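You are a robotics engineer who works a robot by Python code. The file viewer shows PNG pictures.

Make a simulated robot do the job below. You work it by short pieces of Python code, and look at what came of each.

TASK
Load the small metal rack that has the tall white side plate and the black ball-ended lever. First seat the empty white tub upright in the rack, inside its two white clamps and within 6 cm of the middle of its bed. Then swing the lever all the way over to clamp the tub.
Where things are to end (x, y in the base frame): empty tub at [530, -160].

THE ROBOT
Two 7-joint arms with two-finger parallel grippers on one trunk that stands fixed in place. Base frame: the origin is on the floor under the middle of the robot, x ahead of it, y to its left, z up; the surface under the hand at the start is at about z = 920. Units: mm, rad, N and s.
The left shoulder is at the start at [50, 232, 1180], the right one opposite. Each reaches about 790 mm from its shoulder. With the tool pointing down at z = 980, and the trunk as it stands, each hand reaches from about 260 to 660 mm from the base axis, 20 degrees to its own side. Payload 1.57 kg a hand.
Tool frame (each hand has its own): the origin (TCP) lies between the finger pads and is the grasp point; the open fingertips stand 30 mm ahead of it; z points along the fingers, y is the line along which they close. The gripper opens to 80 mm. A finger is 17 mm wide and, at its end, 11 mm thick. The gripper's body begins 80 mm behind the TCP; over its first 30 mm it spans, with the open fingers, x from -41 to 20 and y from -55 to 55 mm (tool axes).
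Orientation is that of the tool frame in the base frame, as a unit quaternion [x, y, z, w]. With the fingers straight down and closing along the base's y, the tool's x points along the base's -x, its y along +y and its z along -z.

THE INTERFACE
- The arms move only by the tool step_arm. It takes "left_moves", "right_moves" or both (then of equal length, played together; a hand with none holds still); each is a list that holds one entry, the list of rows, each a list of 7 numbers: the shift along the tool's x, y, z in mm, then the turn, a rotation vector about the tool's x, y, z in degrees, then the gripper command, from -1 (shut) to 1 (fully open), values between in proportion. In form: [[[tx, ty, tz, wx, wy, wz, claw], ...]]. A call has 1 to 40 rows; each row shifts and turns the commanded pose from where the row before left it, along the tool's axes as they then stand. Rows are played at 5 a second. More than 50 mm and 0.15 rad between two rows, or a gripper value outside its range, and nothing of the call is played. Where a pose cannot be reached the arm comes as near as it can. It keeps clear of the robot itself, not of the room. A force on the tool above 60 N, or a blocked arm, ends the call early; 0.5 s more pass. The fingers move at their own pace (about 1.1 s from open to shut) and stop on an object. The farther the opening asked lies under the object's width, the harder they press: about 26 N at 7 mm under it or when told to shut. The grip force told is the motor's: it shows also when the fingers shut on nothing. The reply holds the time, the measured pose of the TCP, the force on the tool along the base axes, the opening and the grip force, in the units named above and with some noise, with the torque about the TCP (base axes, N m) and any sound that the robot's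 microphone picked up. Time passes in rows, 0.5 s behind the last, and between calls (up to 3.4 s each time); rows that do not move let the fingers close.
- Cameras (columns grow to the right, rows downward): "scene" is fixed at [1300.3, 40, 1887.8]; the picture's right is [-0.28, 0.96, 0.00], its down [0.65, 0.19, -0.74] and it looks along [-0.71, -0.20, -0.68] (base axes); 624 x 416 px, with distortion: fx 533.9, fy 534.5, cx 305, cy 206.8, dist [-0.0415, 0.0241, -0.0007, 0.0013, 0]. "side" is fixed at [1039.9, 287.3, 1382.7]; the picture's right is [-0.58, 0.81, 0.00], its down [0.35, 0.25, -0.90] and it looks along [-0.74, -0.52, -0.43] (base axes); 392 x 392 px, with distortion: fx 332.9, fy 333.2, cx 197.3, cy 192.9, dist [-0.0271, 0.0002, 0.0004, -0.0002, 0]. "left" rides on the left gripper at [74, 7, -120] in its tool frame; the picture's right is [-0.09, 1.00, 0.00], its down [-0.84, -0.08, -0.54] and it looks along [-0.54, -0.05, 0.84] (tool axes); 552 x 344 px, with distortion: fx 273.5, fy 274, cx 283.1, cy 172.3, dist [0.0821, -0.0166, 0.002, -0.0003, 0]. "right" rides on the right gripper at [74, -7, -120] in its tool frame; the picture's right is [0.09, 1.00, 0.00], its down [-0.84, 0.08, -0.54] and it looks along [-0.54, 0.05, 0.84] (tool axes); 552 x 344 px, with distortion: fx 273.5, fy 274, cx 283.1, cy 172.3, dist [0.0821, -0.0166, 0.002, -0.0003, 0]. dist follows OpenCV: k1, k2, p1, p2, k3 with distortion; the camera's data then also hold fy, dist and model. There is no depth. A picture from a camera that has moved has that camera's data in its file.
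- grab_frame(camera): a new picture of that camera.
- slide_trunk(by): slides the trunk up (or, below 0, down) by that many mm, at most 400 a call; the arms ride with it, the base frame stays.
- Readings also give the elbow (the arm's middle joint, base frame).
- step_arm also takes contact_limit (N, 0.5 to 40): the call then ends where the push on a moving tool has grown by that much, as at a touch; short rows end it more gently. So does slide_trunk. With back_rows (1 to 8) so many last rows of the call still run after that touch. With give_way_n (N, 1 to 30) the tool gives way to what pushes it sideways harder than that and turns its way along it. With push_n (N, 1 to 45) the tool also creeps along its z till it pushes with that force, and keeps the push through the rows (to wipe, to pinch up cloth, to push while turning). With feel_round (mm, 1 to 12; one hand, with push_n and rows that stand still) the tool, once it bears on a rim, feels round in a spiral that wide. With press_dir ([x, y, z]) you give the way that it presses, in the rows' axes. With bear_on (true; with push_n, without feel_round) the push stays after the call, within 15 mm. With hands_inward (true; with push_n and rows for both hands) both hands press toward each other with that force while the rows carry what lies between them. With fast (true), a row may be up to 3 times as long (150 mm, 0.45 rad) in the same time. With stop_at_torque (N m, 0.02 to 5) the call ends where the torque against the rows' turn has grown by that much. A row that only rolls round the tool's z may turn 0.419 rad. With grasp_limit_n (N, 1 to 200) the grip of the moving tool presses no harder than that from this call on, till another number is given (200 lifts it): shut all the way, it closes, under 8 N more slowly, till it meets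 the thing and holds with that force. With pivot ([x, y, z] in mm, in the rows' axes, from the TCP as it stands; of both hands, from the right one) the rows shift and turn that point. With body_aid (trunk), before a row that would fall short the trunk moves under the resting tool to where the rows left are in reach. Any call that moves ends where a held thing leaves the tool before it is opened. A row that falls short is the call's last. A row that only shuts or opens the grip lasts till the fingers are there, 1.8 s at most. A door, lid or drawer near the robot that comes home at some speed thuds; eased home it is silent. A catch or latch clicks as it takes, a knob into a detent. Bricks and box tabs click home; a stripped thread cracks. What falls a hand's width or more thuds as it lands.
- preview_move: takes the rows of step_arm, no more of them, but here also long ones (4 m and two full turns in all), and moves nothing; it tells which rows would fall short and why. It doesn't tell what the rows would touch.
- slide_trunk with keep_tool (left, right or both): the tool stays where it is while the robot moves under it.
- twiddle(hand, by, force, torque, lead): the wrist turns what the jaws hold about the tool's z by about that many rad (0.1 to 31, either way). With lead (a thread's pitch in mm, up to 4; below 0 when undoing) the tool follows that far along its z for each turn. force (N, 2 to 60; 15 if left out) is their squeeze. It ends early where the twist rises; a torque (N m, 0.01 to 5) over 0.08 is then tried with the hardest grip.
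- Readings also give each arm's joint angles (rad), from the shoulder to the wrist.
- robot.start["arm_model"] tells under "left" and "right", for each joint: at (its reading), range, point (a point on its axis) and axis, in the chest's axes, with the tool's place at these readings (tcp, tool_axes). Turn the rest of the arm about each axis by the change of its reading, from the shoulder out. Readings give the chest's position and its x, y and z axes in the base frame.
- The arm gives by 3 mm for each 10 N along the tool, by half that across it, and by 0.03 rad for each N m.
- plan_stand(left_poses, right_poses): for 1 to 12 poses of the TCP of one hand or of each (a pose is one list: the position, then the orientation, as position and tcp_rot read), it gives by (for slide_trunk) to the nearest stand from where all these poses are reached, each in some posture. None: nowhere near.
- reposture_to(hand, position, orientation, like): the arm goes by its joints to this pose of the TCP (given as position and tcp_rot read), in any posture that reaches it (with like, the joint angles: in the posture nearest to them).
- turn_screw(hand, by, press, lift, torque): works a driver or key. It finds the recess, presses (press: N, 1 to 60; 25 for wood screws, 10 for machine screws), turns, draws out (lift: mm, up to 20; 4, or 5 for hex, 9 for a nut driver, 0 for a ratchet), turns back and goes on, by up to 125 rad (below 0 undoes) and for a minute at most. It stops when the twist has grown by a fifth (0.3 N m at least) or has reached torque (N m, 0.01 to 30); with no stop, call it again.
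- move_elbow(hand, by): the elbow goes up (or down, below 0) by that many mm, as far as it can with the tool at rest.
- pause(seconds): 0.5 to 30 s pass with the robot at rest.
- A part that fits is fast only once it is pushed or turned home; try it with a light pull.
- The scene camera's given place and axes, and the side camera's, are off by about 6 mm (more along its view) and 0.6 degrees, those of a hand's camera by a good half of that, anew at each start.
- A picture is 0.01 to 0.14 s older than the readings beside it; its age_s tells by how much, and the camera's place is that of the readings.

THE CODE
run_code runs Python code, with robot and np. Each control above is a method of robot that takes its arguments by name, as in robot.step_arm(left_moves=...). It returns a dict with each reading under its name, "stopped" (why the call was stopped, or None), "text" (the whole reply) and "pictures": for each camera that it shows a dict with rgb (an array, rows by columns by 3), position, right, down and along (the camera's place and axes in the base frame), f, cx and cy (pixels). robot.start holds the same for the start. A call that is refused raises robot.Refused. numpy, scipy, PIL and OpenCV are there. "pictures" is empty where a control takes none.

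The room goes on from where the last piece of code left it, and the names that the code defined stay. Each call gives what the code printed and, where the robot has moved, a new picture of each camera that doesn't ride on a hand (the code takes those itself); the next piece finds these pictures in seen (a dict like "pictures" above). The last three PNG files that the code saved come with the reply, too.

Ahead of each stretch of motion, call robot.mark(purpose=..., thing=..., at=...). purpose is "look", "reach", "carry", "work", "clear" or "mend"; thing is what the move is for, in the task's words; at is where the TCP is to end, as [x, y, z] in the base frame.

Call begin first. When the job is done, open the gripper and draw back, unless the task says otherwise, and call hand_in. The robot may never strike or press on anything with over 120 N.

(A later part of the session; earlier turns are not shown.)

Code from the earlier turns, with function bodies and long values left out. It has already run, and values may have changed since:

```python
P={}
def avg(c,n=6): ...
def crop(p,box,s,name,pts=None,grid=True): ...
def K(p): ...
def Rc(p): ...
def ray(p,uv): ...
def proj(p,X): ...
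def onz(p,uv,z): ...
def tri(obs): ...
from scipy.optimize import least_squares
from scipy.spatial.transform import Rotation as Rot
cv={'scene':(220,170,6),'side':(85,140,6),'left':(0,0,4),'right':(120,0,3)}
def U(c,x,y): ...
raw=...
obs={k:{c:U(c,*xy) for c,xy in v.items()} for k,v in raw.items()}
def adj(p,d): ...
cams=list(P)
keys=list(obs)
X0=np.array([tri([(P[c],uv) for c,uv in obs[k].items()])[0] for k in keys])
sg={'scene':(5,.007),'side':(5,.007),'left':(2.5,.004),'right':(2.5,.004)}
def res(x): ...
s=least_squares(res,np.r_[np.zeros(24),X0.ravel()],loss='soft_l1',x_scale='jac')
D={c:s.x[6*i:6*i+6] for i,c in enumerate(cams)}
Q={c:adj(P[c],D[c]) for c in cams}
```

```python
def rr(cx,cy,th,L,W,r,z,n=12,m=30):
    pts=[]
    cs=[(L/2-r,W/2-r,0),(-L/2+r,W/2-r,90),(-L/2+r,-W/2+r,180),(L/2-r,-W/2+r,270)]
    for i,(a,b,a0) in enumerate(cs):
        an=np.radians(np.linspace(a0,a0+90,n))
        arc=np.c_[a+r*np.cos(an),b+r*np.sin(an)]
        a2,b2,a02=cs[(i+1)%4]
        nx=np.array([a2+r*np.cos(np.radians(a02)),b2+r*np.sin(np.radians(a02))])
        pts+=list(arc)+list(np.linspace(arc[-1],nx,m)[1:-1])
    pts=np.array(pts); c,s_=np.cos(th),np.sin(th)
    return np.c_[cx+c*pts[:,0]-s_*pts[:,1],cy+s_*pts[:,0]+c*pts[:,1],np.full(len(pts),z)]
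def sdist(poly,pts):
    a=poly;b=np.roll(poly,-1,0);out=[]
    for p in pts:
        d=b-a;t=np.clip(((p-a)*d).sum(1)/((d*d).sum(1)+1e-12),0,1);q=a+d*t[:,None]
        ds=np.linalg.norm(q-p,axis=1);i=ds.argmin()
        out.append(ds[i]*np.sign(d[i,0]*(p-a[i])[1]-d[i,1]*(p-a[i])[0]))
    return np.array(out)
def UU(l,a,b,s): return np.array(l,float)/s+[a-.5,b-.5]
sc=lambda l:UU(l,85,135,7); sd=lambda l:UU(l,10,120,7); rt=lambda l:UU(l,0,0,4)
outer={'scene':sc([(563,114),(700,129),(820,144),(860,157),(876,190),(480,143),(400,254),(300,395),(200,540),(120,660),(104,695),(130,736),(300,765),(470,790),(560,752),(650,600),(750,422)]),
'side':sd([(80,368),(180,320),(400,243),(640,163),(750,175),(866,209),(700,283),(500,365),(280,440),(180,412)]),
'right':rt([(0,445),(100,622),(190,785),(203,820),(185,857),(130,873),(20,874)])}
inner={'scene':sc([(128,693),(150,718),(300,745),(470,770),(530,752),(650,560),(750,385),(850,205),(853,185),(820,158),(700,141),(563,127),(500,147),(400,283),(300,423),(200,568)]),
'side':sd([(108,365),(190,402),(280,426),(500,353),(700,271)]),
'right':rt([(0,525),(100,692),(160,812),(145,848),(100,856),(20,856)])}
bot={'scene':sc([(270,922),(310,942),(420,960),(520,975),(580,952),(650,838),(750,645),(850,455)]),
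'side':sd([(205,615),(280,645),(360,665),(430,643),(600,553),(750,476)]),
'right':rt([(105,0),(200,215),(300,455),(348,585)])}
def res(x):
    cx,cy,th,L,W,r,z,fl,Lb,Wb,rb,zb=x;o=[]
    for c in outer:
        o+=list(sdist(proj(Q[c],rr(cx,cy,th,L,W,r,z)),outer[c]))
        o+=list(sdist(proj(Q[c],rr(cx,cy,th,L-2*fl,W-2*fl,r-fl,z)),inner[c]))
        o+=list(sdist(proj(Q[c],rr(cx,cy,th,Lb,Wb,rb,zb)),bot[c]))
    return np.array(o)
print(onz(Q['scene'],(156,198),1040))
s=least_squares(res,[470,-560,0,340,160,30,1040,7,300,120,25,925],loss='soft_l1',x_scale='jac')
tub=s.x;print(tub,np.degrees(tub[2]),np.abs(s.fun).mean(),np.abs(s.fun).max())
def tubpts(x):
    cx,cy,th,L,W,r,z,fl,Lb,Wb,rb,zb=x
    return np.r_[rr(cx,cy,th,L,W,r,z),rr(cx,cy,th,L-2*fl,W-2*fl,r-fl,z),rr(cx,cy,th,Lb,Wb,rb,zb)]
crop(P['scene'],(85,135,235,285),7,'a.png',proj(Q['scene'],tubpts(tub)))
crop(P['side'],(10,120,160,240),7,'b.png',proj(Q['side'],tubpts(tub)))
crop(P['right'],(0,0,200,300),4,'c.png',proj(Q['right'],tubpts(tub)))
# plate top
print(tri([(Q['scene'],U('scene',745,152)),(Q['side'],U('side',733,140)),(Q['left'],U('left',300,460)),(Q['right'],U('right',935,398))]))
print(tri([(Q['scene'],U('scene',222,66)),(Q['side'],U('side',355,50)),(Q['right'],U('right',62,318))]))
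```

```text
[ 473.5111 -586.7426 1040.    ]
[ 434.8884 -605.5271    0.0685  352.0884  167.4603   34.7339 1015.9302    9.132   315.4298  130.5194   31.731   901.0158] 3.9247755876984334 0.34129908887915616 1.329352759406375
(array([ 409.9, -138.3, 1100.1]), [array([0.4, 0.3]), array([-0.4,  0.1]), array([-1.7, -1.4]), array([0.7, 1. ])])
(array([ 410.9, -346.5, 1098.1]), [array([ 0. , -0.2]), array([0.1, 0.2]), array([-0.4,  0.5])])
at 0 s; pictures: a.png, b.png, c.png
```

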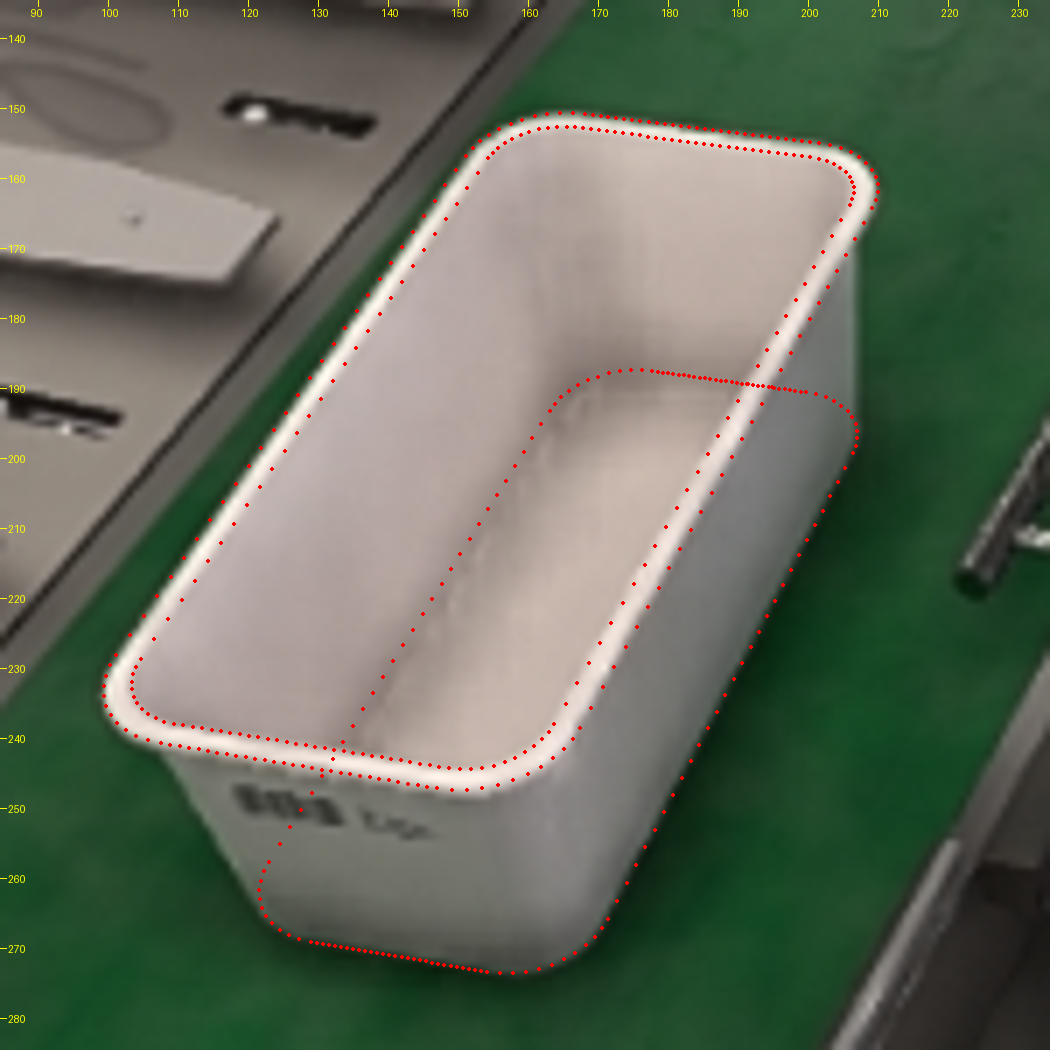

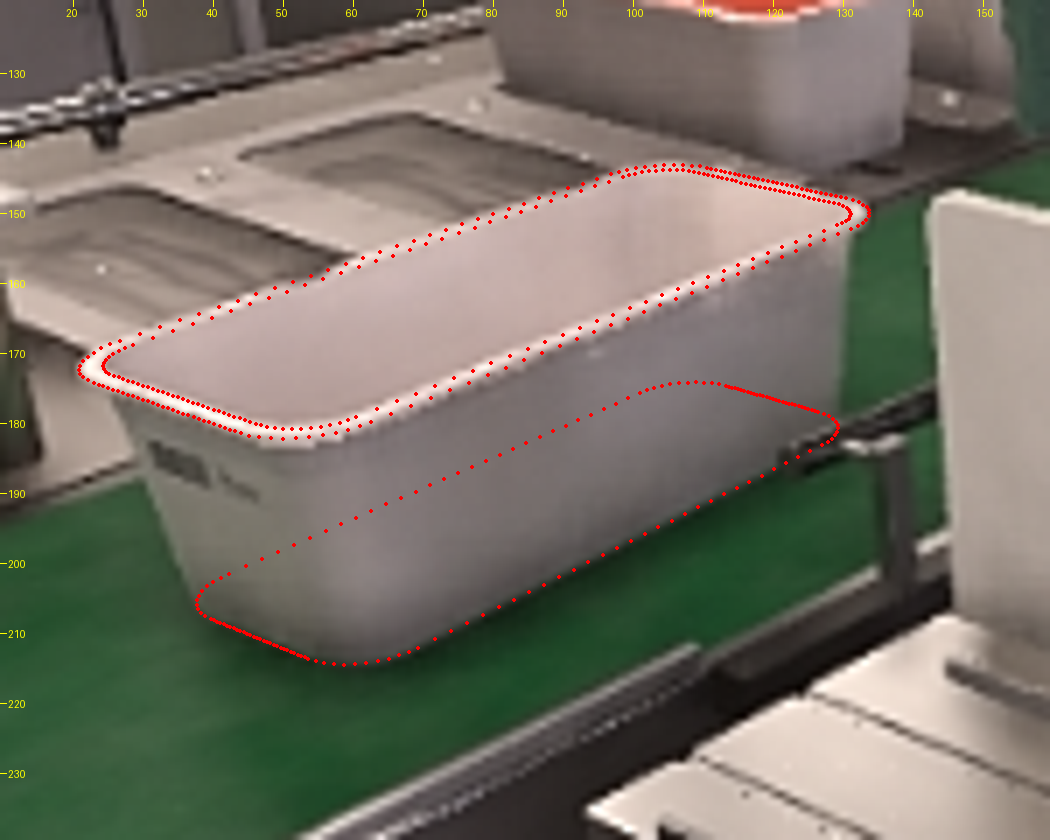

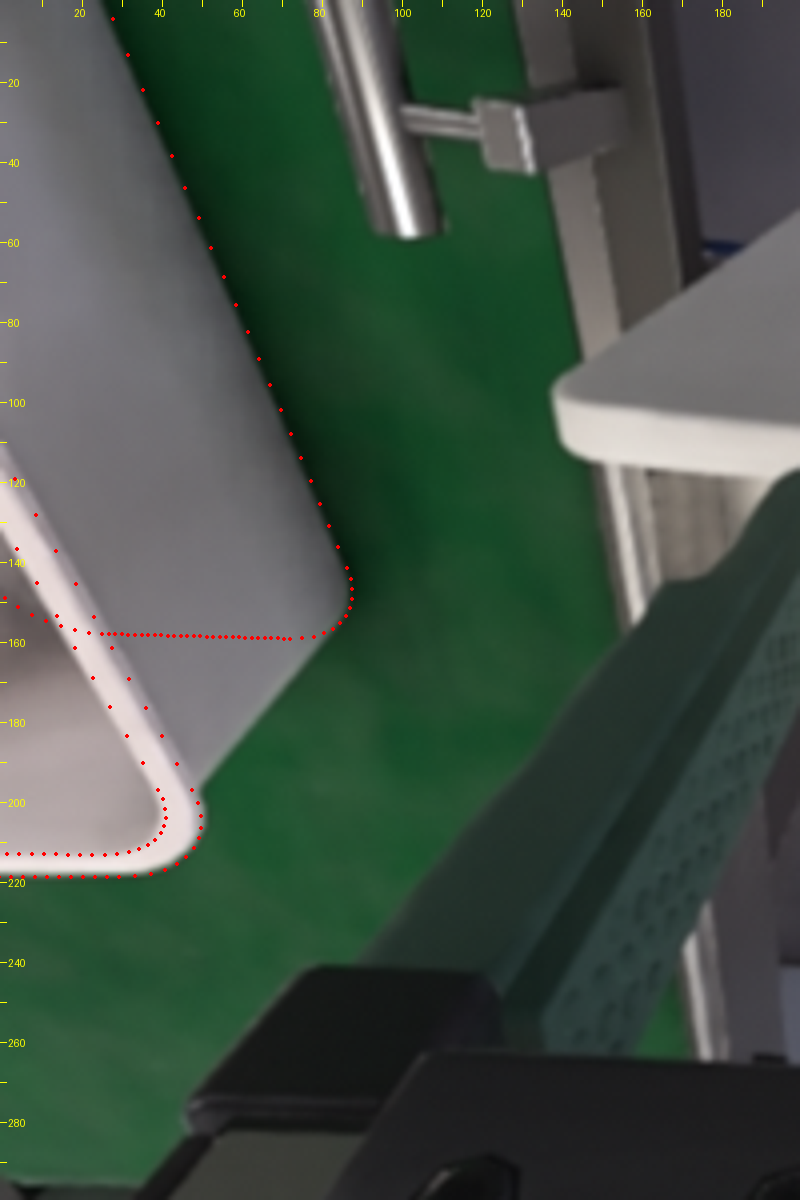

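```python
from scipy.spatial.transform import Slerp
from scipy.interpolate import PchipInterpolator, CubicSpline
last=robot.start
cmd={h:(np.array(last[h+'_position'],float),Rot.from_quat(last[h+'_tcp_rot'])) for h in['left','right']}
def rows_from(p0,R0,poses):
    rows=[]
    for p,R,g in poses:
        t=R0.inv().apply(p-p0); w=np.degrees((R0.inv()*R).as_rotvec())
        rows.append([*map(float,t),*map(float,w),float(g)]); p0,R0=p,R
    return rows
def G(mm): return mm/40-1
def ease(t): return t*t*(3-2*t)
def bez(cp,t):
    cp=[np.array(c,float) for c in cp]
    while len(cp)>1: cp=[a+(b-a)*t for a,b in zip(cp[:-1],cp[1:])]
    return cp[0]
def path(p0,R0,cps,R1,g0,g1,n,e=ease):
    sl=Slerp([0,1],Rot.concatenate([R0,R1]))
    return [(bez([p0]+list(cps),e(t)),sl(e(t)),g0+(g1-g0)*t) for t in np.linspace(0,1,n+1)[1:]]
def go(h,poses,**kw):
    global last
    rows=rows_from(*cmd[h],poses)
    r=robot.step_arm(**{h+'_moves':[rows]},**kw); last=r
    if r['stopped']: cmd[h]=(np.array(r[h+'_position'],float),Rot.from_quat(r[h+'_tcp_rot']))
    else: cmd[h]=(poses[-1][0],poses[-1][1])
    print(r['text'])
    print('err',np.array(r[h+'_position'])-poses[-1][0],np.degrees((Rot.from_quat(r[h+'_tcp_rot'])*poses[-1][1].inv()).as_rotvec()))
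    return r
ez=np.array([0,0,1.])
def grasp_pose(cx,cy,th,zr,lean=10.5,depth=40,L=352):
    u=np.array([np.cos(th),np.sin(th),0]);v=np.cross(ez,u);a=np.radians(lean)
    z=u*np.sin(a)-ez*np.cos(a); R=Rot.from_matrix(np.c_[v,np.cross(z,v),z])
    return np.array([cx,cy,zr])-u*(L/2-4.5)+z*depth,R
pg,Rg=grasp_pose(tub[0],tub[1],tub[2],1016)
pre=pg-Rg.apply([0,0,105])
pp,Rp=grasp_pose(532.5,-161,np.pi/2,1033)
print(pg,pre,pp,Rp.as_quat())
print('next tub',onz(Q['scene'],(197,70),1016),onz(Q['scene'],(240,75),1016),onz(Q['scene'],(240,104),900))
ap=path(*cmd['right'],[[350,-430,1185],pre-Rg.apply([0,0,75]),pre],Rg,1,G(60),14)
pl=ap+[(pg,Rg,G(60)),(pg+[0,0,100],Rg,-1),(np.array([500,-560,1080.]),Rp,-1),(pp+[0,0,70],Rp,-1),(pp,Rp,-1)]
rows=rows_from(*cmd['right'],pl)
print(np.round(rows,1))
print(robot.preview_move(right_moves=[rows])['text'])
```

```text
[ 271.0629 -616.7668  976.6698] [ 251.973  -618.0765 1079.9116] [ 532.5    -325.2106  993.6698] [0.     0.9958 0.0915 0.    ]
next tub [-183.3971 -783.9884 1016.    ] [-188.2606 -628.9515 1016.    ] [-192.0568 -641.441   900.    ]
[[  2.5  -7.9  -0.8  -0.1  -0.1   1.2   1. ]
 [  7.  -22.3  -1.9  -0.3  -0.3   3.5   0.9]
 [  9.4 -34.9  -2.3  -0.5  -0.5   5.4   0.9]
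 [  9.  -45.2  -1.7  -0.7  -0.6   6.9   0.9]
 [  5.4 -52.3  -0.3  -0.8  -0.7   8.    0.8]
 [ -0.7 -54.9   1.8  -0.9  -0.8   8.7   0.8]
 [ -7.6 -52.2   4.4  -0.9  -0.8   9.1   0.8]
 [-13.2 -44.5   7.4  -0.9  -0.8   9.1   0.7]
 [-15.6 -33.5  10.2  -0.9  -0.8   8.7   0.7]
 [-14.2 -21.7  12.4  -0.8  -0.7   8.    0.6]
 [-10.  -11.6  13.1  -0.7  -0.6   6.9   0.6]
 [ -5.1  -4.6  12.   -0.5  -0.5   5.4   0.6]
 [ -1.5  -1.1   8.6  -0.3  -0.3   3.5   0.5]
 [ -0.1  -0.1   3.2  -0.1  -0.1   1.2   0.5]
 [ -0.    0.  105.   -0.   -0.   -0.    0.5]
 [  0.   18.2 -98.3   0.    0.    0.   -1. ]
 [ 41.  229.   39.1   0.   15.7 -84.6  -1. ]
 [-32.5 227.9  58.8   0.    0.    0.   -1. ]
 [ -0.  -12.8  68.8   0.    0.    0.   -1. ]]
right hand would fall short: row 7, 8, 9, 10, 11, 12, 13, 14, 15, 16, 17, 18 (row 7: joint 1, 6 at its end (1 is at the shoulder); short by 53.0 mm and 0.157 rad; another posture of the arm reaches the last pose; with body_aid the robot looks for a place from which the rows are in reach)
at 0 s; pictures: scene, side
```

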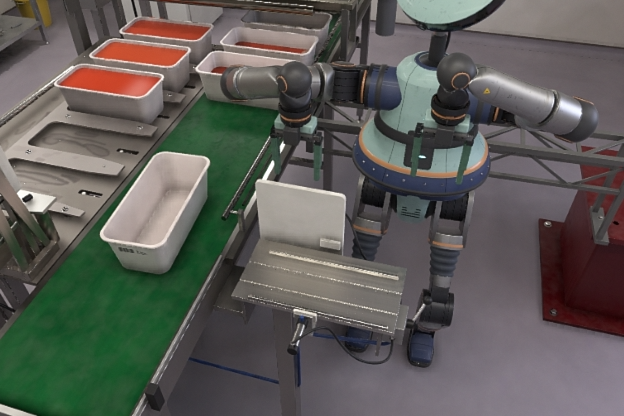

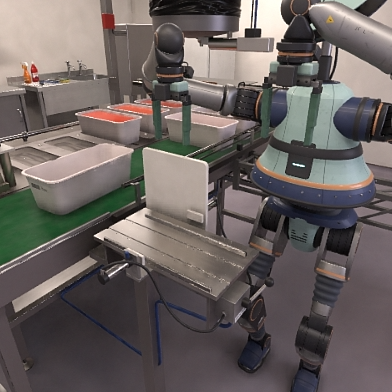

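```python
AM=robot.start['arm_model']
def fk(h,q,cz=1180.6):
    m=AM[h];T=np.eye(4);pts=[]
    for i in range(7):
        ax=np.array(m['axis'][i]);ax/=np.linalg.norm(ax);p=np.array(m['point'][i])
        pts.append(T[:3,:3]@p+T[:3,3])
        R=Rot.from_rotvec(ax*(q[i]-m['at'][i])).as_matrix();A=np.eye(4);A[:3,:3]=R;A[:3,3]=p-R@p;T=T@A
    c=np.array([-.9,-.5,cz])
    return T[:3,:3]@m['tcp']+T[:3,3]+c,Rot.from_matrix(T[:3,:3]@np.array(m['tool_axes']).T),np.array(pts)+c
def ik(h,p,R,q0,cz=1180.6,w=1):
    lo,hi=np.array(AM[h]['range']).T;q0=np.clip(q0,lo+1e-3,hi-1e-3)
    def f(q):
        a,b,_=fk(h,q,cz);return np.r_[a-p,300*(b*R.inv()).as_rotvec(),w*(q-q0),3*np.maximum(0,.25-np.minimum(q-lo,hi-q))]
    s=least_squares(f,q0,bounds=(lo,hi));return s.x,np.linalg.norm(s.fun[:6])
for cz in(1180.6,1270):
    q=np.array(last['right_joint angles']);print(cz)
    for p,R,g in pl:
        q,e=ik('right',p,R,q,cz);print(p.round(),q.round(2),round(e,1),fk('right',q,cz)[2][3].round())
print(robot.plan_stand(right_poses=[[*map(float,p),*map(float,R.as_quat())] for p,R,g in pl[-6:]])['text'])
```

```text
1180.6
[ 405. -257. 1167.] [ 2.1   0.91 -1.61  1.73 -1.18  1.89 -2.24] 0.0 [ 220. -452. 1280.]
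[ 398. -279. 1169.] [ 2.24  0.97 -1.77  1.75 -1.13  1.84 -2.25] 0.0 [ 195. -464. 1292.]
[ 385. -313. 1171.] [ 2.38  1.06 -1.92  1.77 -1.12  1.83 -2.25] 0.0 [ 165. -480. 1292.]
[ 368. -356. 1172.] [ 2.55  1.17 -2.08  1.79 -1.13  1.85 -2.25] 0.0 [ 130. -497. 1284.]
[ 348. -405. 1170.] [ 2.73  1.3  -2.23  1.79 -1.19  1.91 -2.23] 0.0 [  98. -512. 1262.]
[ 325. -454. 1166.] [ 2.97  1.44 -2.41  1.76 -1.29  2.01 -2.22] 0.7 [  73. -523. 1230.]
[ 303. -502. 1158.] [ 2.97  1.48 -2.43  1.65 -1.39  2.01 -2.22] 31.1 [  71. -525. 1216.]
[ 283. -543. 1147.] [ 2.97  1.53 -2.43  1.51 -1.5   2.01 -2.24] 51.0 [  68. -526. 1202.]
[ 268. -575. 1133.] [ 1.6   1.78 -1.03  1.61 -1.49  2.01 -2.21] 0.1 [   6. -524. 1190.]
[ 257. -598. 1119.] [ 1.37  1.87 -0.95  1.58 -1.43  1.87 -2.17] 0.0 [ -18. -519. 1206.]
[ 252. -611. 1104.] [ 1.33  1.92 -0.99  1.57 -1.41  1.78 -2.11] 0.0 [ -30. -515. 1211.]
[ 251. -617. 1092.] [ 1.33  1.94 -1.04  1.57 -1.41  1.72 -2.04] 0.0 [ -36. -514. 1212.]
[ 251. -618. 1083.] [ 1.33  1.95 -1.08  1.58 -1.4   1.67 -1.98] 0.0 [ -39. -513. 1212.]
[ 252. -618. 1080.] [ 1.33  1.95 -1.09  1.59 -1.4   1.66 -1.96] 0.0 [ -40. -512. 1212.]
[ 271. -617.  977.] [ 1.28  1.93 -1.39  1.62 -1.41  1.31 -1.96] 0.0 [ -32. -515. 1208.]
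[ 271. -617. 1077.] [ 1.32  1.9  -1.07  1.56 -1.42  1.66 -1.93] 0.0 [ -23. -517. 1209.]
[ 500. -560. 1080.] [ 1.67  1.15 -1.34  1.11 -1.57  1.81 -3.  ] 83.4 [ 186. -494. 1199.]
[ 532. -325. 1064.] [ 1.63  0.81 -1.35  1.14 -1.47  1.77 -2.77] 0.0 [ 265. -433. 1198.]
[ 532. -325.  994.] [ 1.5   0.85 -1.37  1.2  -1.5   1.62 -2.78] 0.0 [ 259. -440. 1169.]
1270
[ 405. -257. 1167.] [ 1.79  0.99 -1.48  1.89 -1.37  1.79 -2.19] 0.0 [ 223. -468. 1310.]
[ 398. -279. 1169.] [ 1.83  1.07 -1.52  1.91 -1.35  1.78 -2.18] 0.0 [ 203. -481. 1312.]
[ 385. -313. 1171.] [ 1.88  1.18 -1.55  1.94 -1.35  1.78 -2.18] 0.0 [ 173. -498. 1310.]
[ 368. -356. 1172.] [ 1.93  1.33 -1.59  1.96 -1.36  1.8  -2.18] 0.0 [ 134. -514. 1302.]
[ 348. -405. 1170.] [ 1.98  1.48 -1.61  1.96 -1.39  1.83 -2.2 ] 0.0 [  92. -524. 1287.]
[ 325. -454. 1166.] [ 1.96  1.62 -1.58  1.92 -1.44  1.86 -2.22] 0.0 [  53. -528. 1271.]
[ 303. -502. 1158.] [ 1.88  1.74 -1.5   1.87 -1.48  1.85 -2.25] 0.0 [  19. -526. 1262.]
[ 283. -543. 1147.] [ 1.8   1.83 -1.46  1.8  -1.51  1.81 -2.25] 0.0 [  -7. -522. 1259.]
[ 268. -575. 1133.] [ 1.8   1.89 -1.48  1.73 -1.53  1.76 -2.23] 0.0 [ -24. -518. 1255.]
[ 257. -598. 1119.] [ 1.79  1.93 -1.52  1.68 -1.55  1.7  -2.18] 0.0 [ -35. -515. 1252.]
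[ 252. -611. 1104.] [ 1.79  1.96 -1.56  1.66 -1.56  1.64 -2.11] 0.0 [ -41. -513. 1251.]
[ 251. -617. 1092.] [ 1.78  1.97 -1.59  1.65 -1.57  1.59 -2.04] 0.0 [ -45. -512. 1249.]
[ 251. -618. 1083.] [ 1.78  1.98 -1.62  1.65 -1.57  1.55 -1.99] 0.0 [ -47. -511. 1248.]
[ 252. -618. 1080.] [ 1.78  1.98 -1.63  1.65 -1.57  1.54 -1.96] 0.0 [ -47. -511. 1248.]
[ 271. -617.  977.] [ 1.74  1.9  -1.96  1.58 -1.55  1.17 -1.97] 0.0 [ -25. -517. 1250.]
[ 271. -617. 1077.] [ 1.79  1.92 -1.66  1.62 -1.57  1.52 -1.94] 0.0 [ -31. -516. 1251.]
[ 500. -560. 1080.] [ 1.49  1.18 -1.37  1.17 -1.57  1.61 -3.  ] 82.2 [ 178. -498. 1263.]
[ 532. -325. 1064.] [ 1.46  0.85 -1.37  1.2  -1.51  1.59 -2.79] 0.0 [ 258. -440. 1250.]
[ 532. -325.  994.] [ 1.33  0.83 -1.4   1.17 -1.54  1.44 -2.83] 0.0 [ 257. -436. 1222.]
by: None
at 0 s; pictures: scene, side
```

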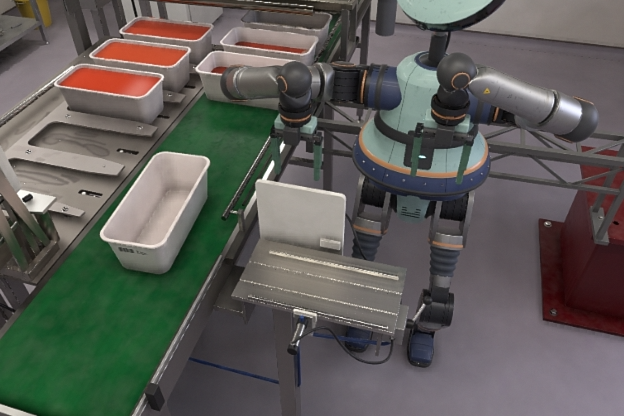

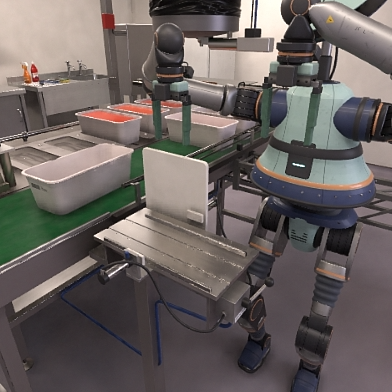

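```python
ap=path(*cmd['right'],[[335,-300,1150],[250,-520,1085],pre],Rg,1,G(60),17)
def carry(p0,R0,p1,R1,n=18):
    sl=Slerp([0,1],Rot.concatenate([R0,R1]));o=[]
    for t in np.linspace(0,1,n+1)[1:]:
        e=ease(t)
        o.append((bez([p0,[390,-590,1092],[520,-480,1092],p1],e),sl(e),-1))
    return o
ca=carry(pg+[0,0,95],Rg,pp+[0,0,65],Rp)
pl=ap+[(pg,Rg,G(60)),(pg+[0,0,95],Rg,-1)]+ca+[(pp,Rp,-1)]
rows=rows_from(*cmd['right'],pl)
print(len(rows),np.linalg.norm(np.array(rows)[:,:3],axis=1).round(),np.linalg.norm(np.array(rows)[:,3:6],axis=1).round(1))
print(robot.preview_move(right_moves=[rows])['text'])
T=Rg.inv().apply(tubpts(tub)-pg)
def boxd(X,lo,hi): return np.linalg.norm(np.maximum(0,np.maximum(np.array(lo)-X,X-np.array(hi))),axis=1).min()
F=np.array([[a,b,c] for a in(-9,9) for b in(-52,-30,30,52) for c in(30,0,-40,-80)])
for p,R,g in ap: print(p.round(),round(boxd(p+R.apply(F),[403,-352,850],[418,-133,1105])))
for p,R,g in ca:
    X=p+R.apply(T);print(p.round(),round(boxd(X,[403,-352,850],[418,-133,1105])),round(boxd(X,[-500,-452,900],[418,-410,970])),round(boxd(X,[630,-192,900],[740,-138,978])),X[:,2].min().round(),X[:,0].max().round())
```

```text
38 [  3.   8.  14.  20.  26.  33.  38.  42.  43.  42.  39.  34.  28.  21.  15.   9.   3. 105.  95.   3.   9.  15.  20.  24.  28.  31.  33.  35.  35.  35.  33.
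  31.  28.  24.  18.  12.   4.  65.] [0.9 2.4 3.8 5.  5.9 6.7 7.2 7.5 7.6 7.5 7.2 6.7 5.9 5.  3.8 2.4 0.9 0.  0.  0.8 2.2 3.4 4.5 5.4 6.1 6.6 7.  7.1 7.1 7.  6.6 6.1 5.4 4.5 3.4 2.2 0.8 0. ]
every row is in reach
[ 405. -251. 1166.] 31
[ 399. -256. 1164.] 29
[ 389. -265. 1161.] 27
[ 377. -280. 1157.] 24
[ 361. -300. 1151.] 24
[ 345. -327. 1143.] 29
[ 327. -360. 1134.] 39
[ 310. -397. 1124.] 52
[ 294. -435. 1114.] 82
[ 280. -474. 1105.] 117
[ 269. -511. 1096.] 153
[ 261. -543. 1090.] 188
[ 256. -571. 1085.] 217
[ 253. -591. 1082.] 240
[ 252. -606. 1081.] 257
[ 252. -615. 1080.] 267
[ 252. -618. 1080.] 271
[ 274. -616. 1072.] 168 91 342 997.0 617.0
[ 283. -614. 1074.] 160 84 328 998.0 627.0
[ 298. -609. 1076.] 148 75 306 1000.0 642.0
[ 316. -603. 1078.] 133 64 276 1003.0 659.0
[ 339. -593. 1081.] 116 53 241 1005.0 677.0
[ 364. -580. 1083.] 98 45 201 1008.0 694.0
[ 390. -563. 1085.] 81 41 157 1009.0 708.0
[ 416. -543. 1086.] 65 40 113 1010.0 717.0
[ 442. -519. 1085.] 52 40 69 1010.0 721.0
[ 465. -493. 1084.] 41 40 36 1008.0 718.0
[ 485. -465. 1081.] 34 43 28 1006.0 710.0
[ 501. -436. 1078.] 28 50 24 1002.0 697.0
[ 514. -408. 1074.] 25 64 20 998.0 681.0
[ 522. -382. 1070.] 26 79 16 994.0 663.0
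[ 528. -359. 1066.] 29 93 17 990.0 645.0
[ 531. -341. 1062.] 30 105 25 986.0 630.0
[ 532. -329. 1060.] 31 113 31 984.0 620.0
[ 532. -325. 1059.] 31 116 33 983.0 616.0
at 0 s; pictures: scene, side
```

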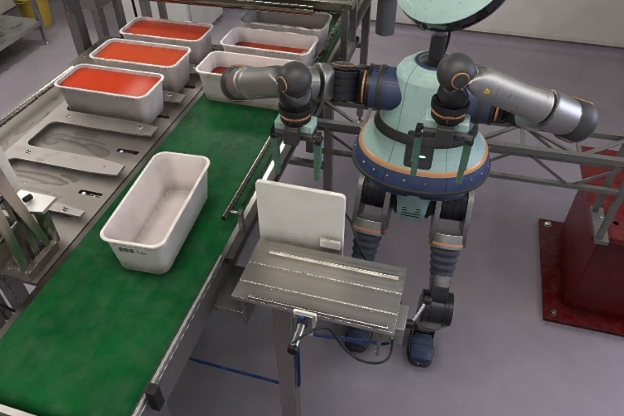

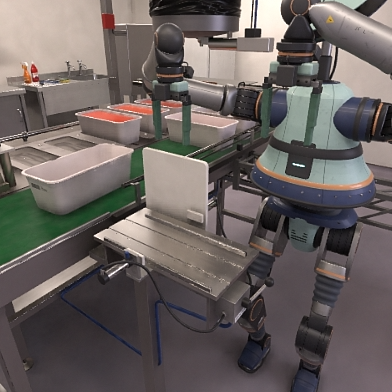

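```python
robot.mark(purpose='reach',thing='empty white tub',at=[float(v) for v in pg])
r=go('right',ap)
H1=avg('right',3)
def handadj(h,p):
    # mount correction found at the start, carried with the camera
    M=Rc(p).T@Rc(P[h]); return adj(p,np.r_[M@D[h][:3],M@D[h][3:]])
H1q=handadj('right',H1)
crop(H1,(0,0,552,344),3,'a.png',proj(H1q,tubpts(tub)[(tubpts(tub)[:,0]<500)]))
```

```text
t: 3.8
left_position: [407.7, 50.8, 1220.6]
left_tcp_rot: [0.0, 1.0, 0.0, -0.001]
left_contact_force: [-1.0, 0.9, 0.7]
left_ft_torque: [0.03, 0.0, -0.01]
left_opening: 80.0
left_finger_force: 0.1
left_joint angles: [2.026, 0.262, -1.335, 1.372, 1.967, -1.979, 1.246]
left_elbow: [306.6, 289.6, 1309.2]
right_position: [253.5, -617.9, 1079.3]
right_tcp_rot: [0.678, 0.73, 0.065, 0.064]
right_contact_force: [0.5, 0.4, -0.3]
right_ft_torque: [-0.01, 0.0, 0.01]
right_opening: 59.4
right_finger_force: 0.1
right_joint angles: [1.656, 1.904, -1.264, 1.588, -1.525, 1.787, -1.95]
right_elbow: [-29.9, -515.8, 1176.5]
right joints allow a turn about the tool's z of: [4.887, -1.047]
trunk travel left (down, up): [-348.0, 95.0]
chest position: [-0.8, -0.5, 1180.6]
chest axes: [[1.0, 0.0, -0.0001], [0.0, 1.0, 0.0], [0.0001, 0.0, 1.0]]
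err [ 1.527   0.1765 -0.6116] [-0.3056  0.02    0.2775]
at 4 s; pictures: scene, side, a.png
```

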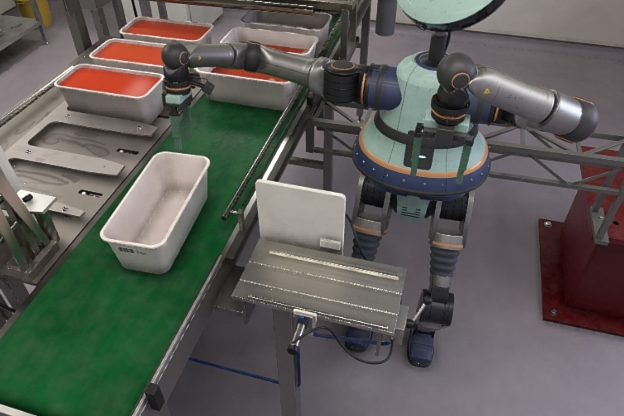

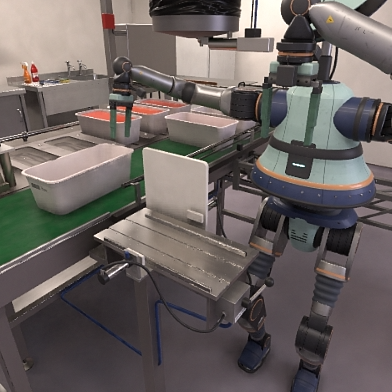

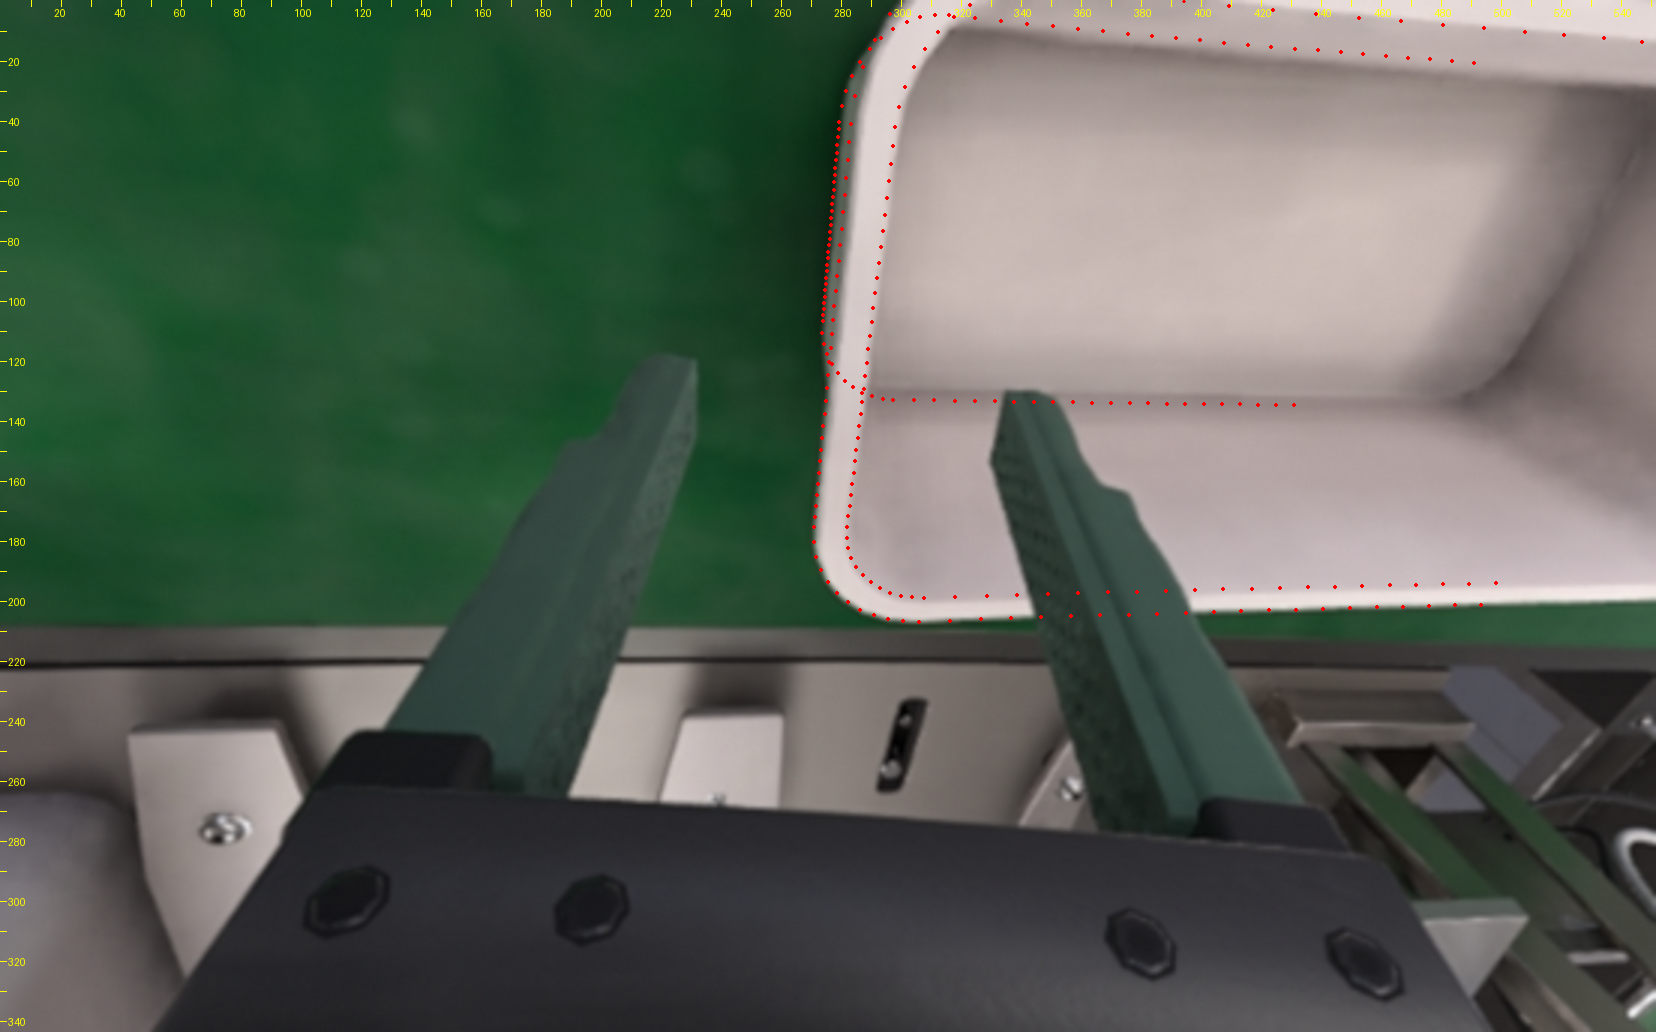

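```python
h3=lambda l:UU(l,0,0,3)
Q['h1']=H1q
outer['h1']=h3([(900,5),(870,60),(858,120),(845,230),(830,370),(816,520),(822,575),(860,610),(920,623),(1020,620),(1250,612),(1450,606),(1640,600)])
inner['h1']=h3([(945,35),(912,80),(898,130),(883,240),(866,380),(848,525),(862,572),(920,598),(1020,598),(1250,593),(1450,589),(1640,585),(1300,20),(1600,44)])
def res(x):
    cx,cy,th,L,W,r,z,fl,Lb,Wb,rb,zb=x;o=[]
    for c in outer:
        o+=list(sdist(proj(Q[c],rr(cx,cy,th,L,W,r,z)),outer[c]))
        o+=list(sdist(proj(Q[c],rr(cx,cy,th,L-2*fl,W-2*fl,r-fl,z)),inner[c]))
        if c in bot:o+=list(sdist(proj(Q[c],rr(cx,cy,th,Lb,Wb,rb,zb)),bot[c]))
    return np.array(o)
s=least_squares(res,tub,loss='soft_l1',x_scale='jac')
tub=s.x;print(tub,np.degrees(tub[2]),np.abs(s.fun).mean(),np.abs(s.fun).max())
for uv in outer['h1']: print(onz(H1q,uv,tub[6]).round(1))
crop(H1,(0,0,552,344),3,'a.png',proj(H1q,tubpts(tub)[(tubpts(tub)[:,0]<620)]))
```

```text
[ 435.3132 -606.3167    0.0698  351.7266  167.5704   34.605  1015.6081    9.1811  314.11    131.6732   32.6773  900.6745] 3.9982196762075115 0.39500338077707886 1.3338539035758248
[ 261.8 -547.9 1015.6]
[ 257.8 -557.4 1015.6]
[ 257.3 -567.9 1015.6]
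[ 258.2 -589.1 1015.6]
[ 259.9 -621.4 1015.6]
[ 262.9 -664.3 1015.6]
[ 267.4 -682.6 1015.6]
[ 280.6 -694.9 1015.6]
[ 300.1 -699.5 1015.6]
[ 332.1 -697.5 1015.6]
[ 410.2 -691.9 1015.6]
[ 483.  -686.6 1015.6]
[ 556.1 -681.1 1015.6]
at 4 s; pictures: a.png
```

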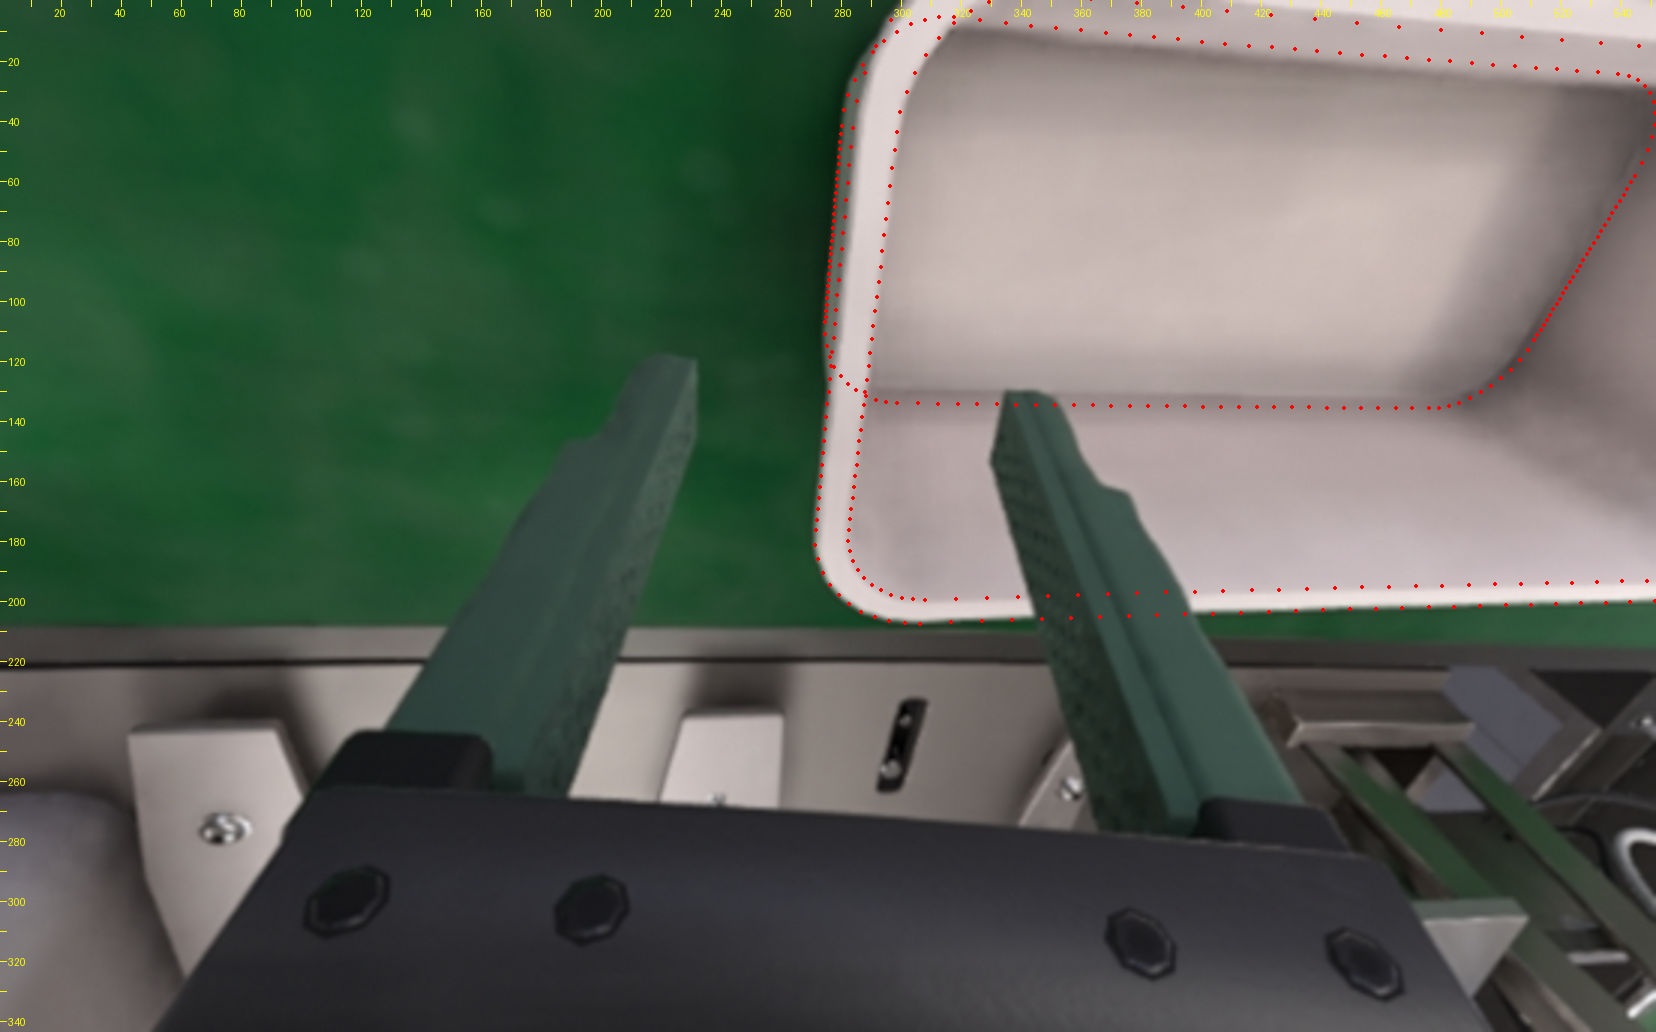

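```python
pg,Rg=grasp_pose(tub[0],tub[1],tub[2],1016)
ps=path(*cmd['right'],[pg],Rg,G(60),G(36),7)+[(pg,Rg,-1)]
r=go('right',ps)
H2=avg('right',2);H2q=handadj('right',H2)
tp=tubpts(tub); m=((tp-H2q['position'])@H2q['along'])>0.55*np.linalg.norm(tp-H2q['position'],axis=1)
crop(H2,(0,0,552,344),3,'a.png',proj(H2q,tp[m]))
S=avg('scene',2);crop(S,(85,105,235,285),6,'b.png',proj(Q['scene'],tp))
```

```text
t: 6.3
left_position: [407.6, 50.9, 1220.6]
left_tcp_rot: [0.0, 1.0, 0.0, -0.001]
left_contact_force: [0.1, 0.5, -0.1]
left_ft_torque: [0.01, 0.0, -0.01]
left_opening: 80.0
left_finger_force: 0.0
left_joint angles: [2.026, 0.262, -1.335, 1.372, 1.967, -1.979, 1.246]
left_elbow: [306.6, 289.6, 1309.2]
right_position: [273.1, -618.2, 976.7]
right_tcp_rot: [0.678, 0.729, 0.066, 0.062]
right_contact_force: [0.7, 0.0, 1.0]
right_ft_torque: [0.0, -0.02, -0.01]
right_opening: 10.0
right_finger_force: 25.5
right_joint angles: [1.606, 1.916, -1.58, 1.611, -1.515, 1.426, -1.953]
right_elbow: [-31.6, -516.2, 1177.3]
right joints allow a turn about the tool's z of: [4.887, -1.047]
trunk travel left (down, up): [-348.0, 95.0]
chest position: [-0.9, -0.5, 1180.6]
chest axes: [[1.0, 0.0, 0.0], [0.0, 1.0, 0.0], [0.0, 0.0, 1.0]]
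err [ 1.5977 -0.4337  0.0302] [-0.059   0.1017  0.1489]
at 6 s; pictures: scene, side, a.png, b.png
```

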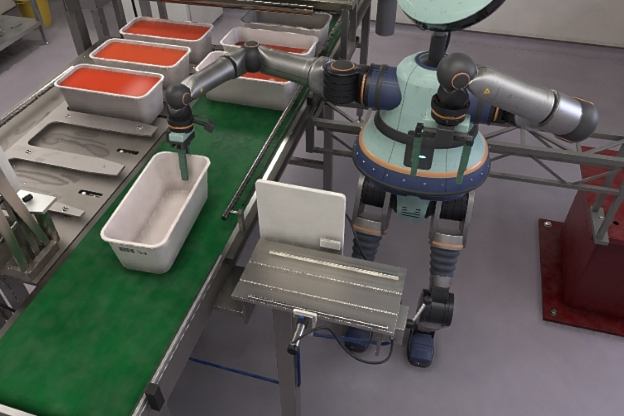

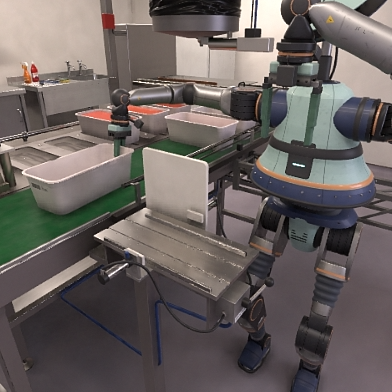

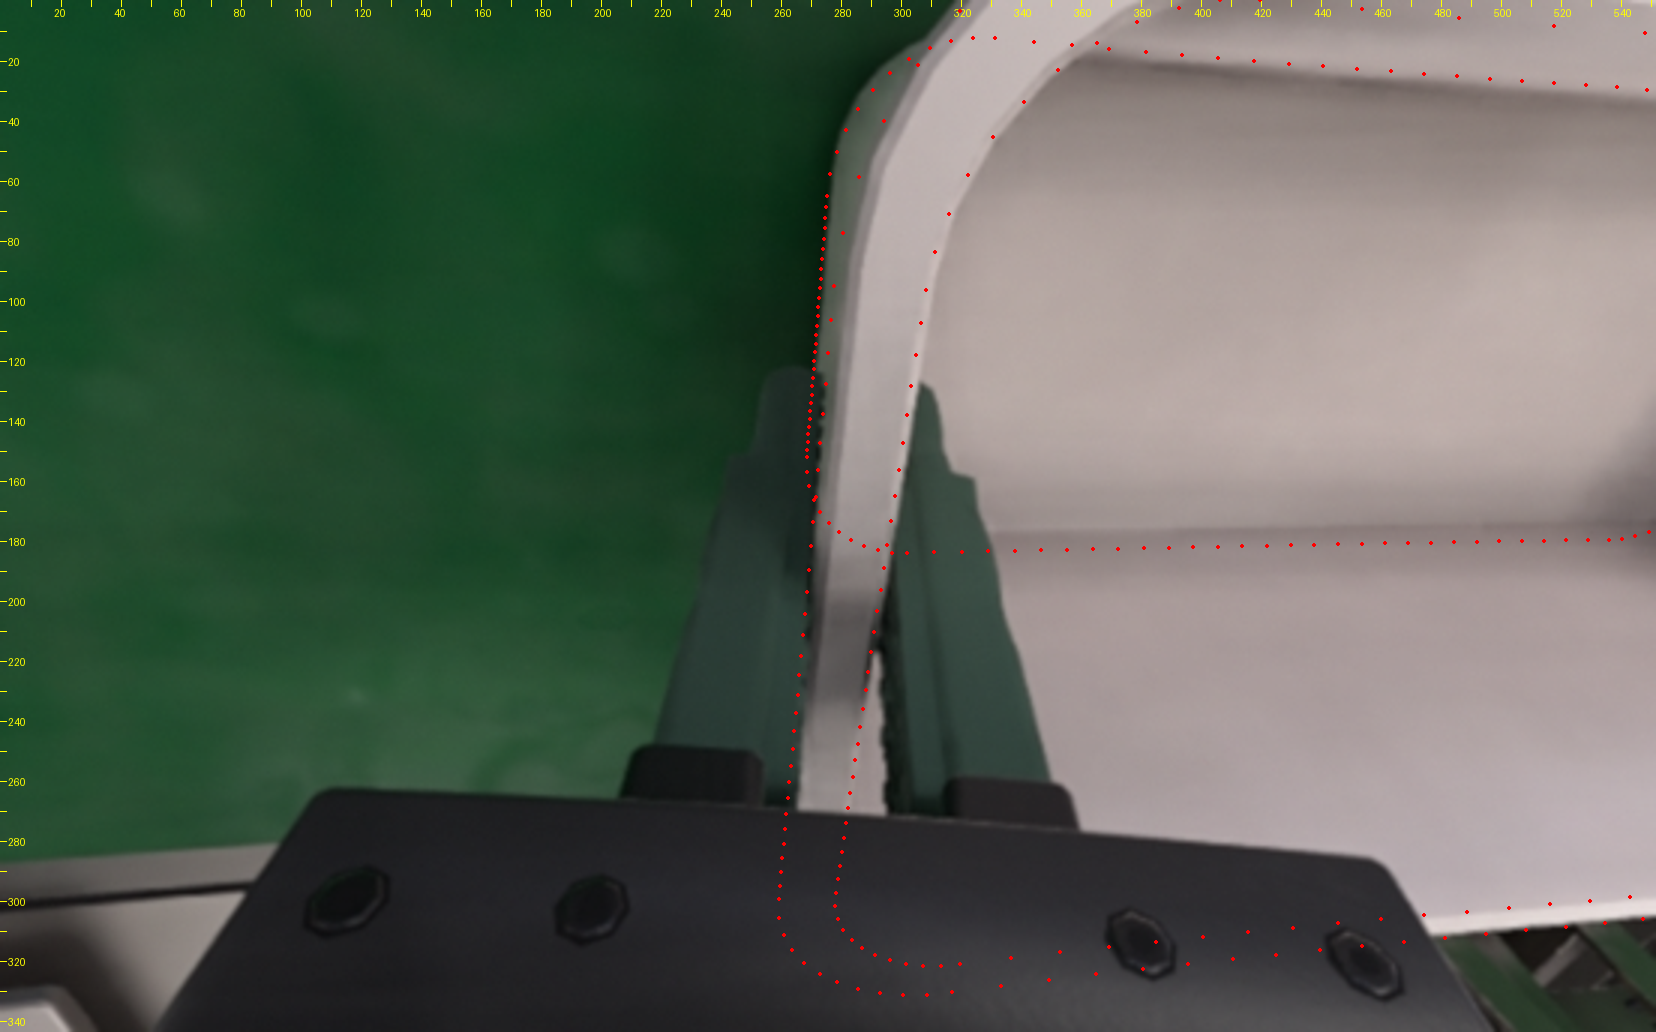

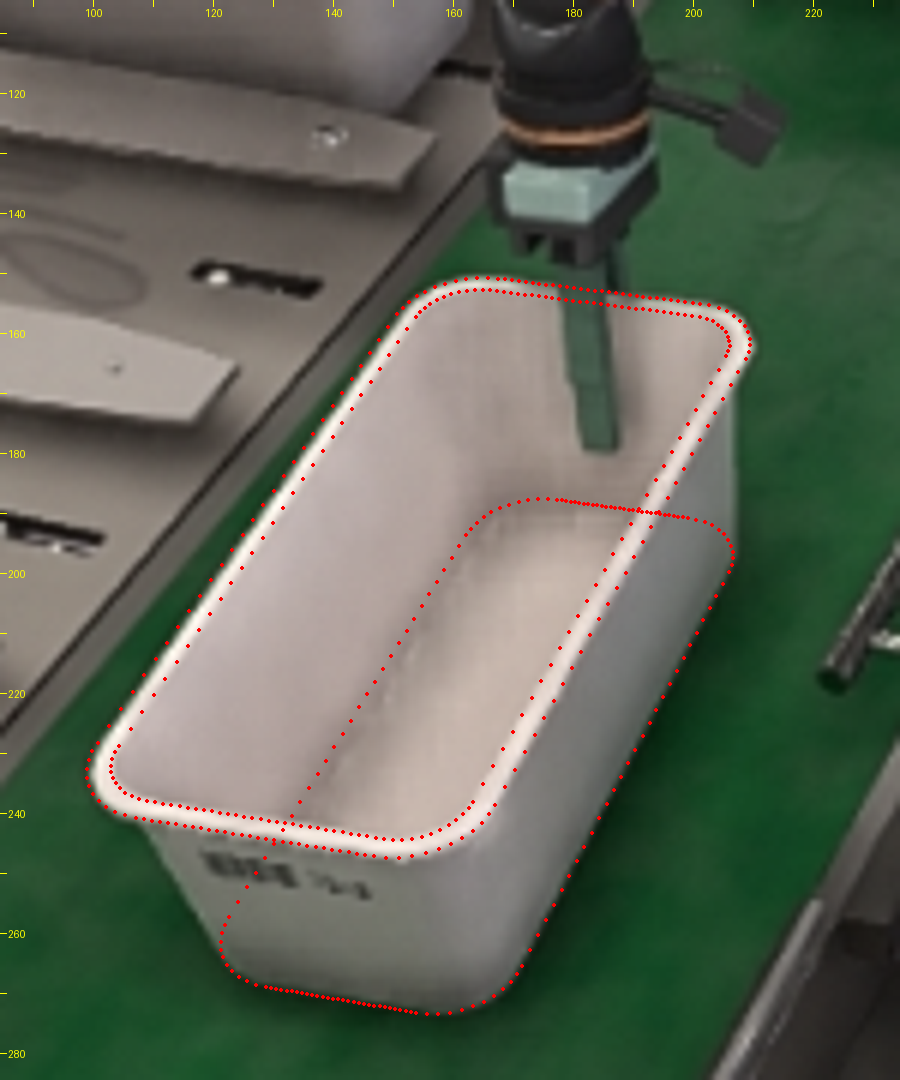

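```python
def meas(h): return np.array(last[h+'_position'],float),Rot.from_quat(last[h+'_tcp_rot'])
pm0,Rm0=meas('right'); T=Rm0.inv().apply(tp-pm0)
robot.mark(purpose='carry',thing='empty white tub',at=[float(v) for v in pp])
r=go('right',path(*cmd['right'],[pg+[0,0,60],pg+[15,3,105]],Rg,-1,-1,7))
def show(boxS,boxD,sS=5,sD=6):
    global H,Hq,S,Sd,X
    pm,Rm=meas('right');X=pm+Rm.apply(T)
    H=avg('right',2);Hq=handadj('right',H)
    m=((X-Hq['position'])@Hq['along'])>0.55*np.linalg.norm(X-Hq['position'],axis=1)
    crop(H,(0,0,552,344),3,'a.png',proj(Hq,X[m]))
    S=avg('scene',3);crop(S,boxS,sS,'b.png',proj(Q['scene'],X))
    Sd=avg('side',3);crop(Sd,boxD,sD,'c.png',proj(Q['side'],X))
show((65,85,235,285),(0,80,170,220))
```

```text
t: 8.3
left_position: [407.8, 50.7, 1220.5]
left_tcp_rot: [0.0, 1.0, 0.0, -0.001]
left_contact_force: [-0.2, -0.5, 0.2]
left_ft_torque: [-0.02, 0.03, -0.01]
left_opening: 80.0
left_finger_force: 0.1
left_joint angles: [2.026, 0.262, -1.335, 1.372, 1.967, -1.979, 1.246]
left_elbow: [306.6, 289.6, 1309.2]
right_position: [289.1, -615.3, 1081.0]
right_tcp_rot: [0.678, 0.729, 0.066, 0.061]
right_contact_force: [-0.1, -0.2, -2.2]
right_ft_torque: [-0.01, 0.28, 0.01]
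right_opening: 10.0
right_finger_force: 26.3
right_joint angles: [1.62, 1.798, -1.237, 1.518, -1.538, 1.782, -1.911]
right_elbow: [1.6, -521.3, 1182.0]
right joints allow a turn about the tool's z of: [4.887, -1.047]
trunk travel left (down, up): [-348.0, 95.0]
chest position: [-0.7, -0.7, 1180.6]
chest axes: [[1.0, 0.0, -0.0002], [0.0, 1.0, 0.0002], [0.0002, -0.0002, 1.0]]
err [ 2.5977 -0.5337 -0.6698] [0.0189 0.1852 0.1565]
at 8 s; pictures: scene, side, a.png, b.png, c.png
```

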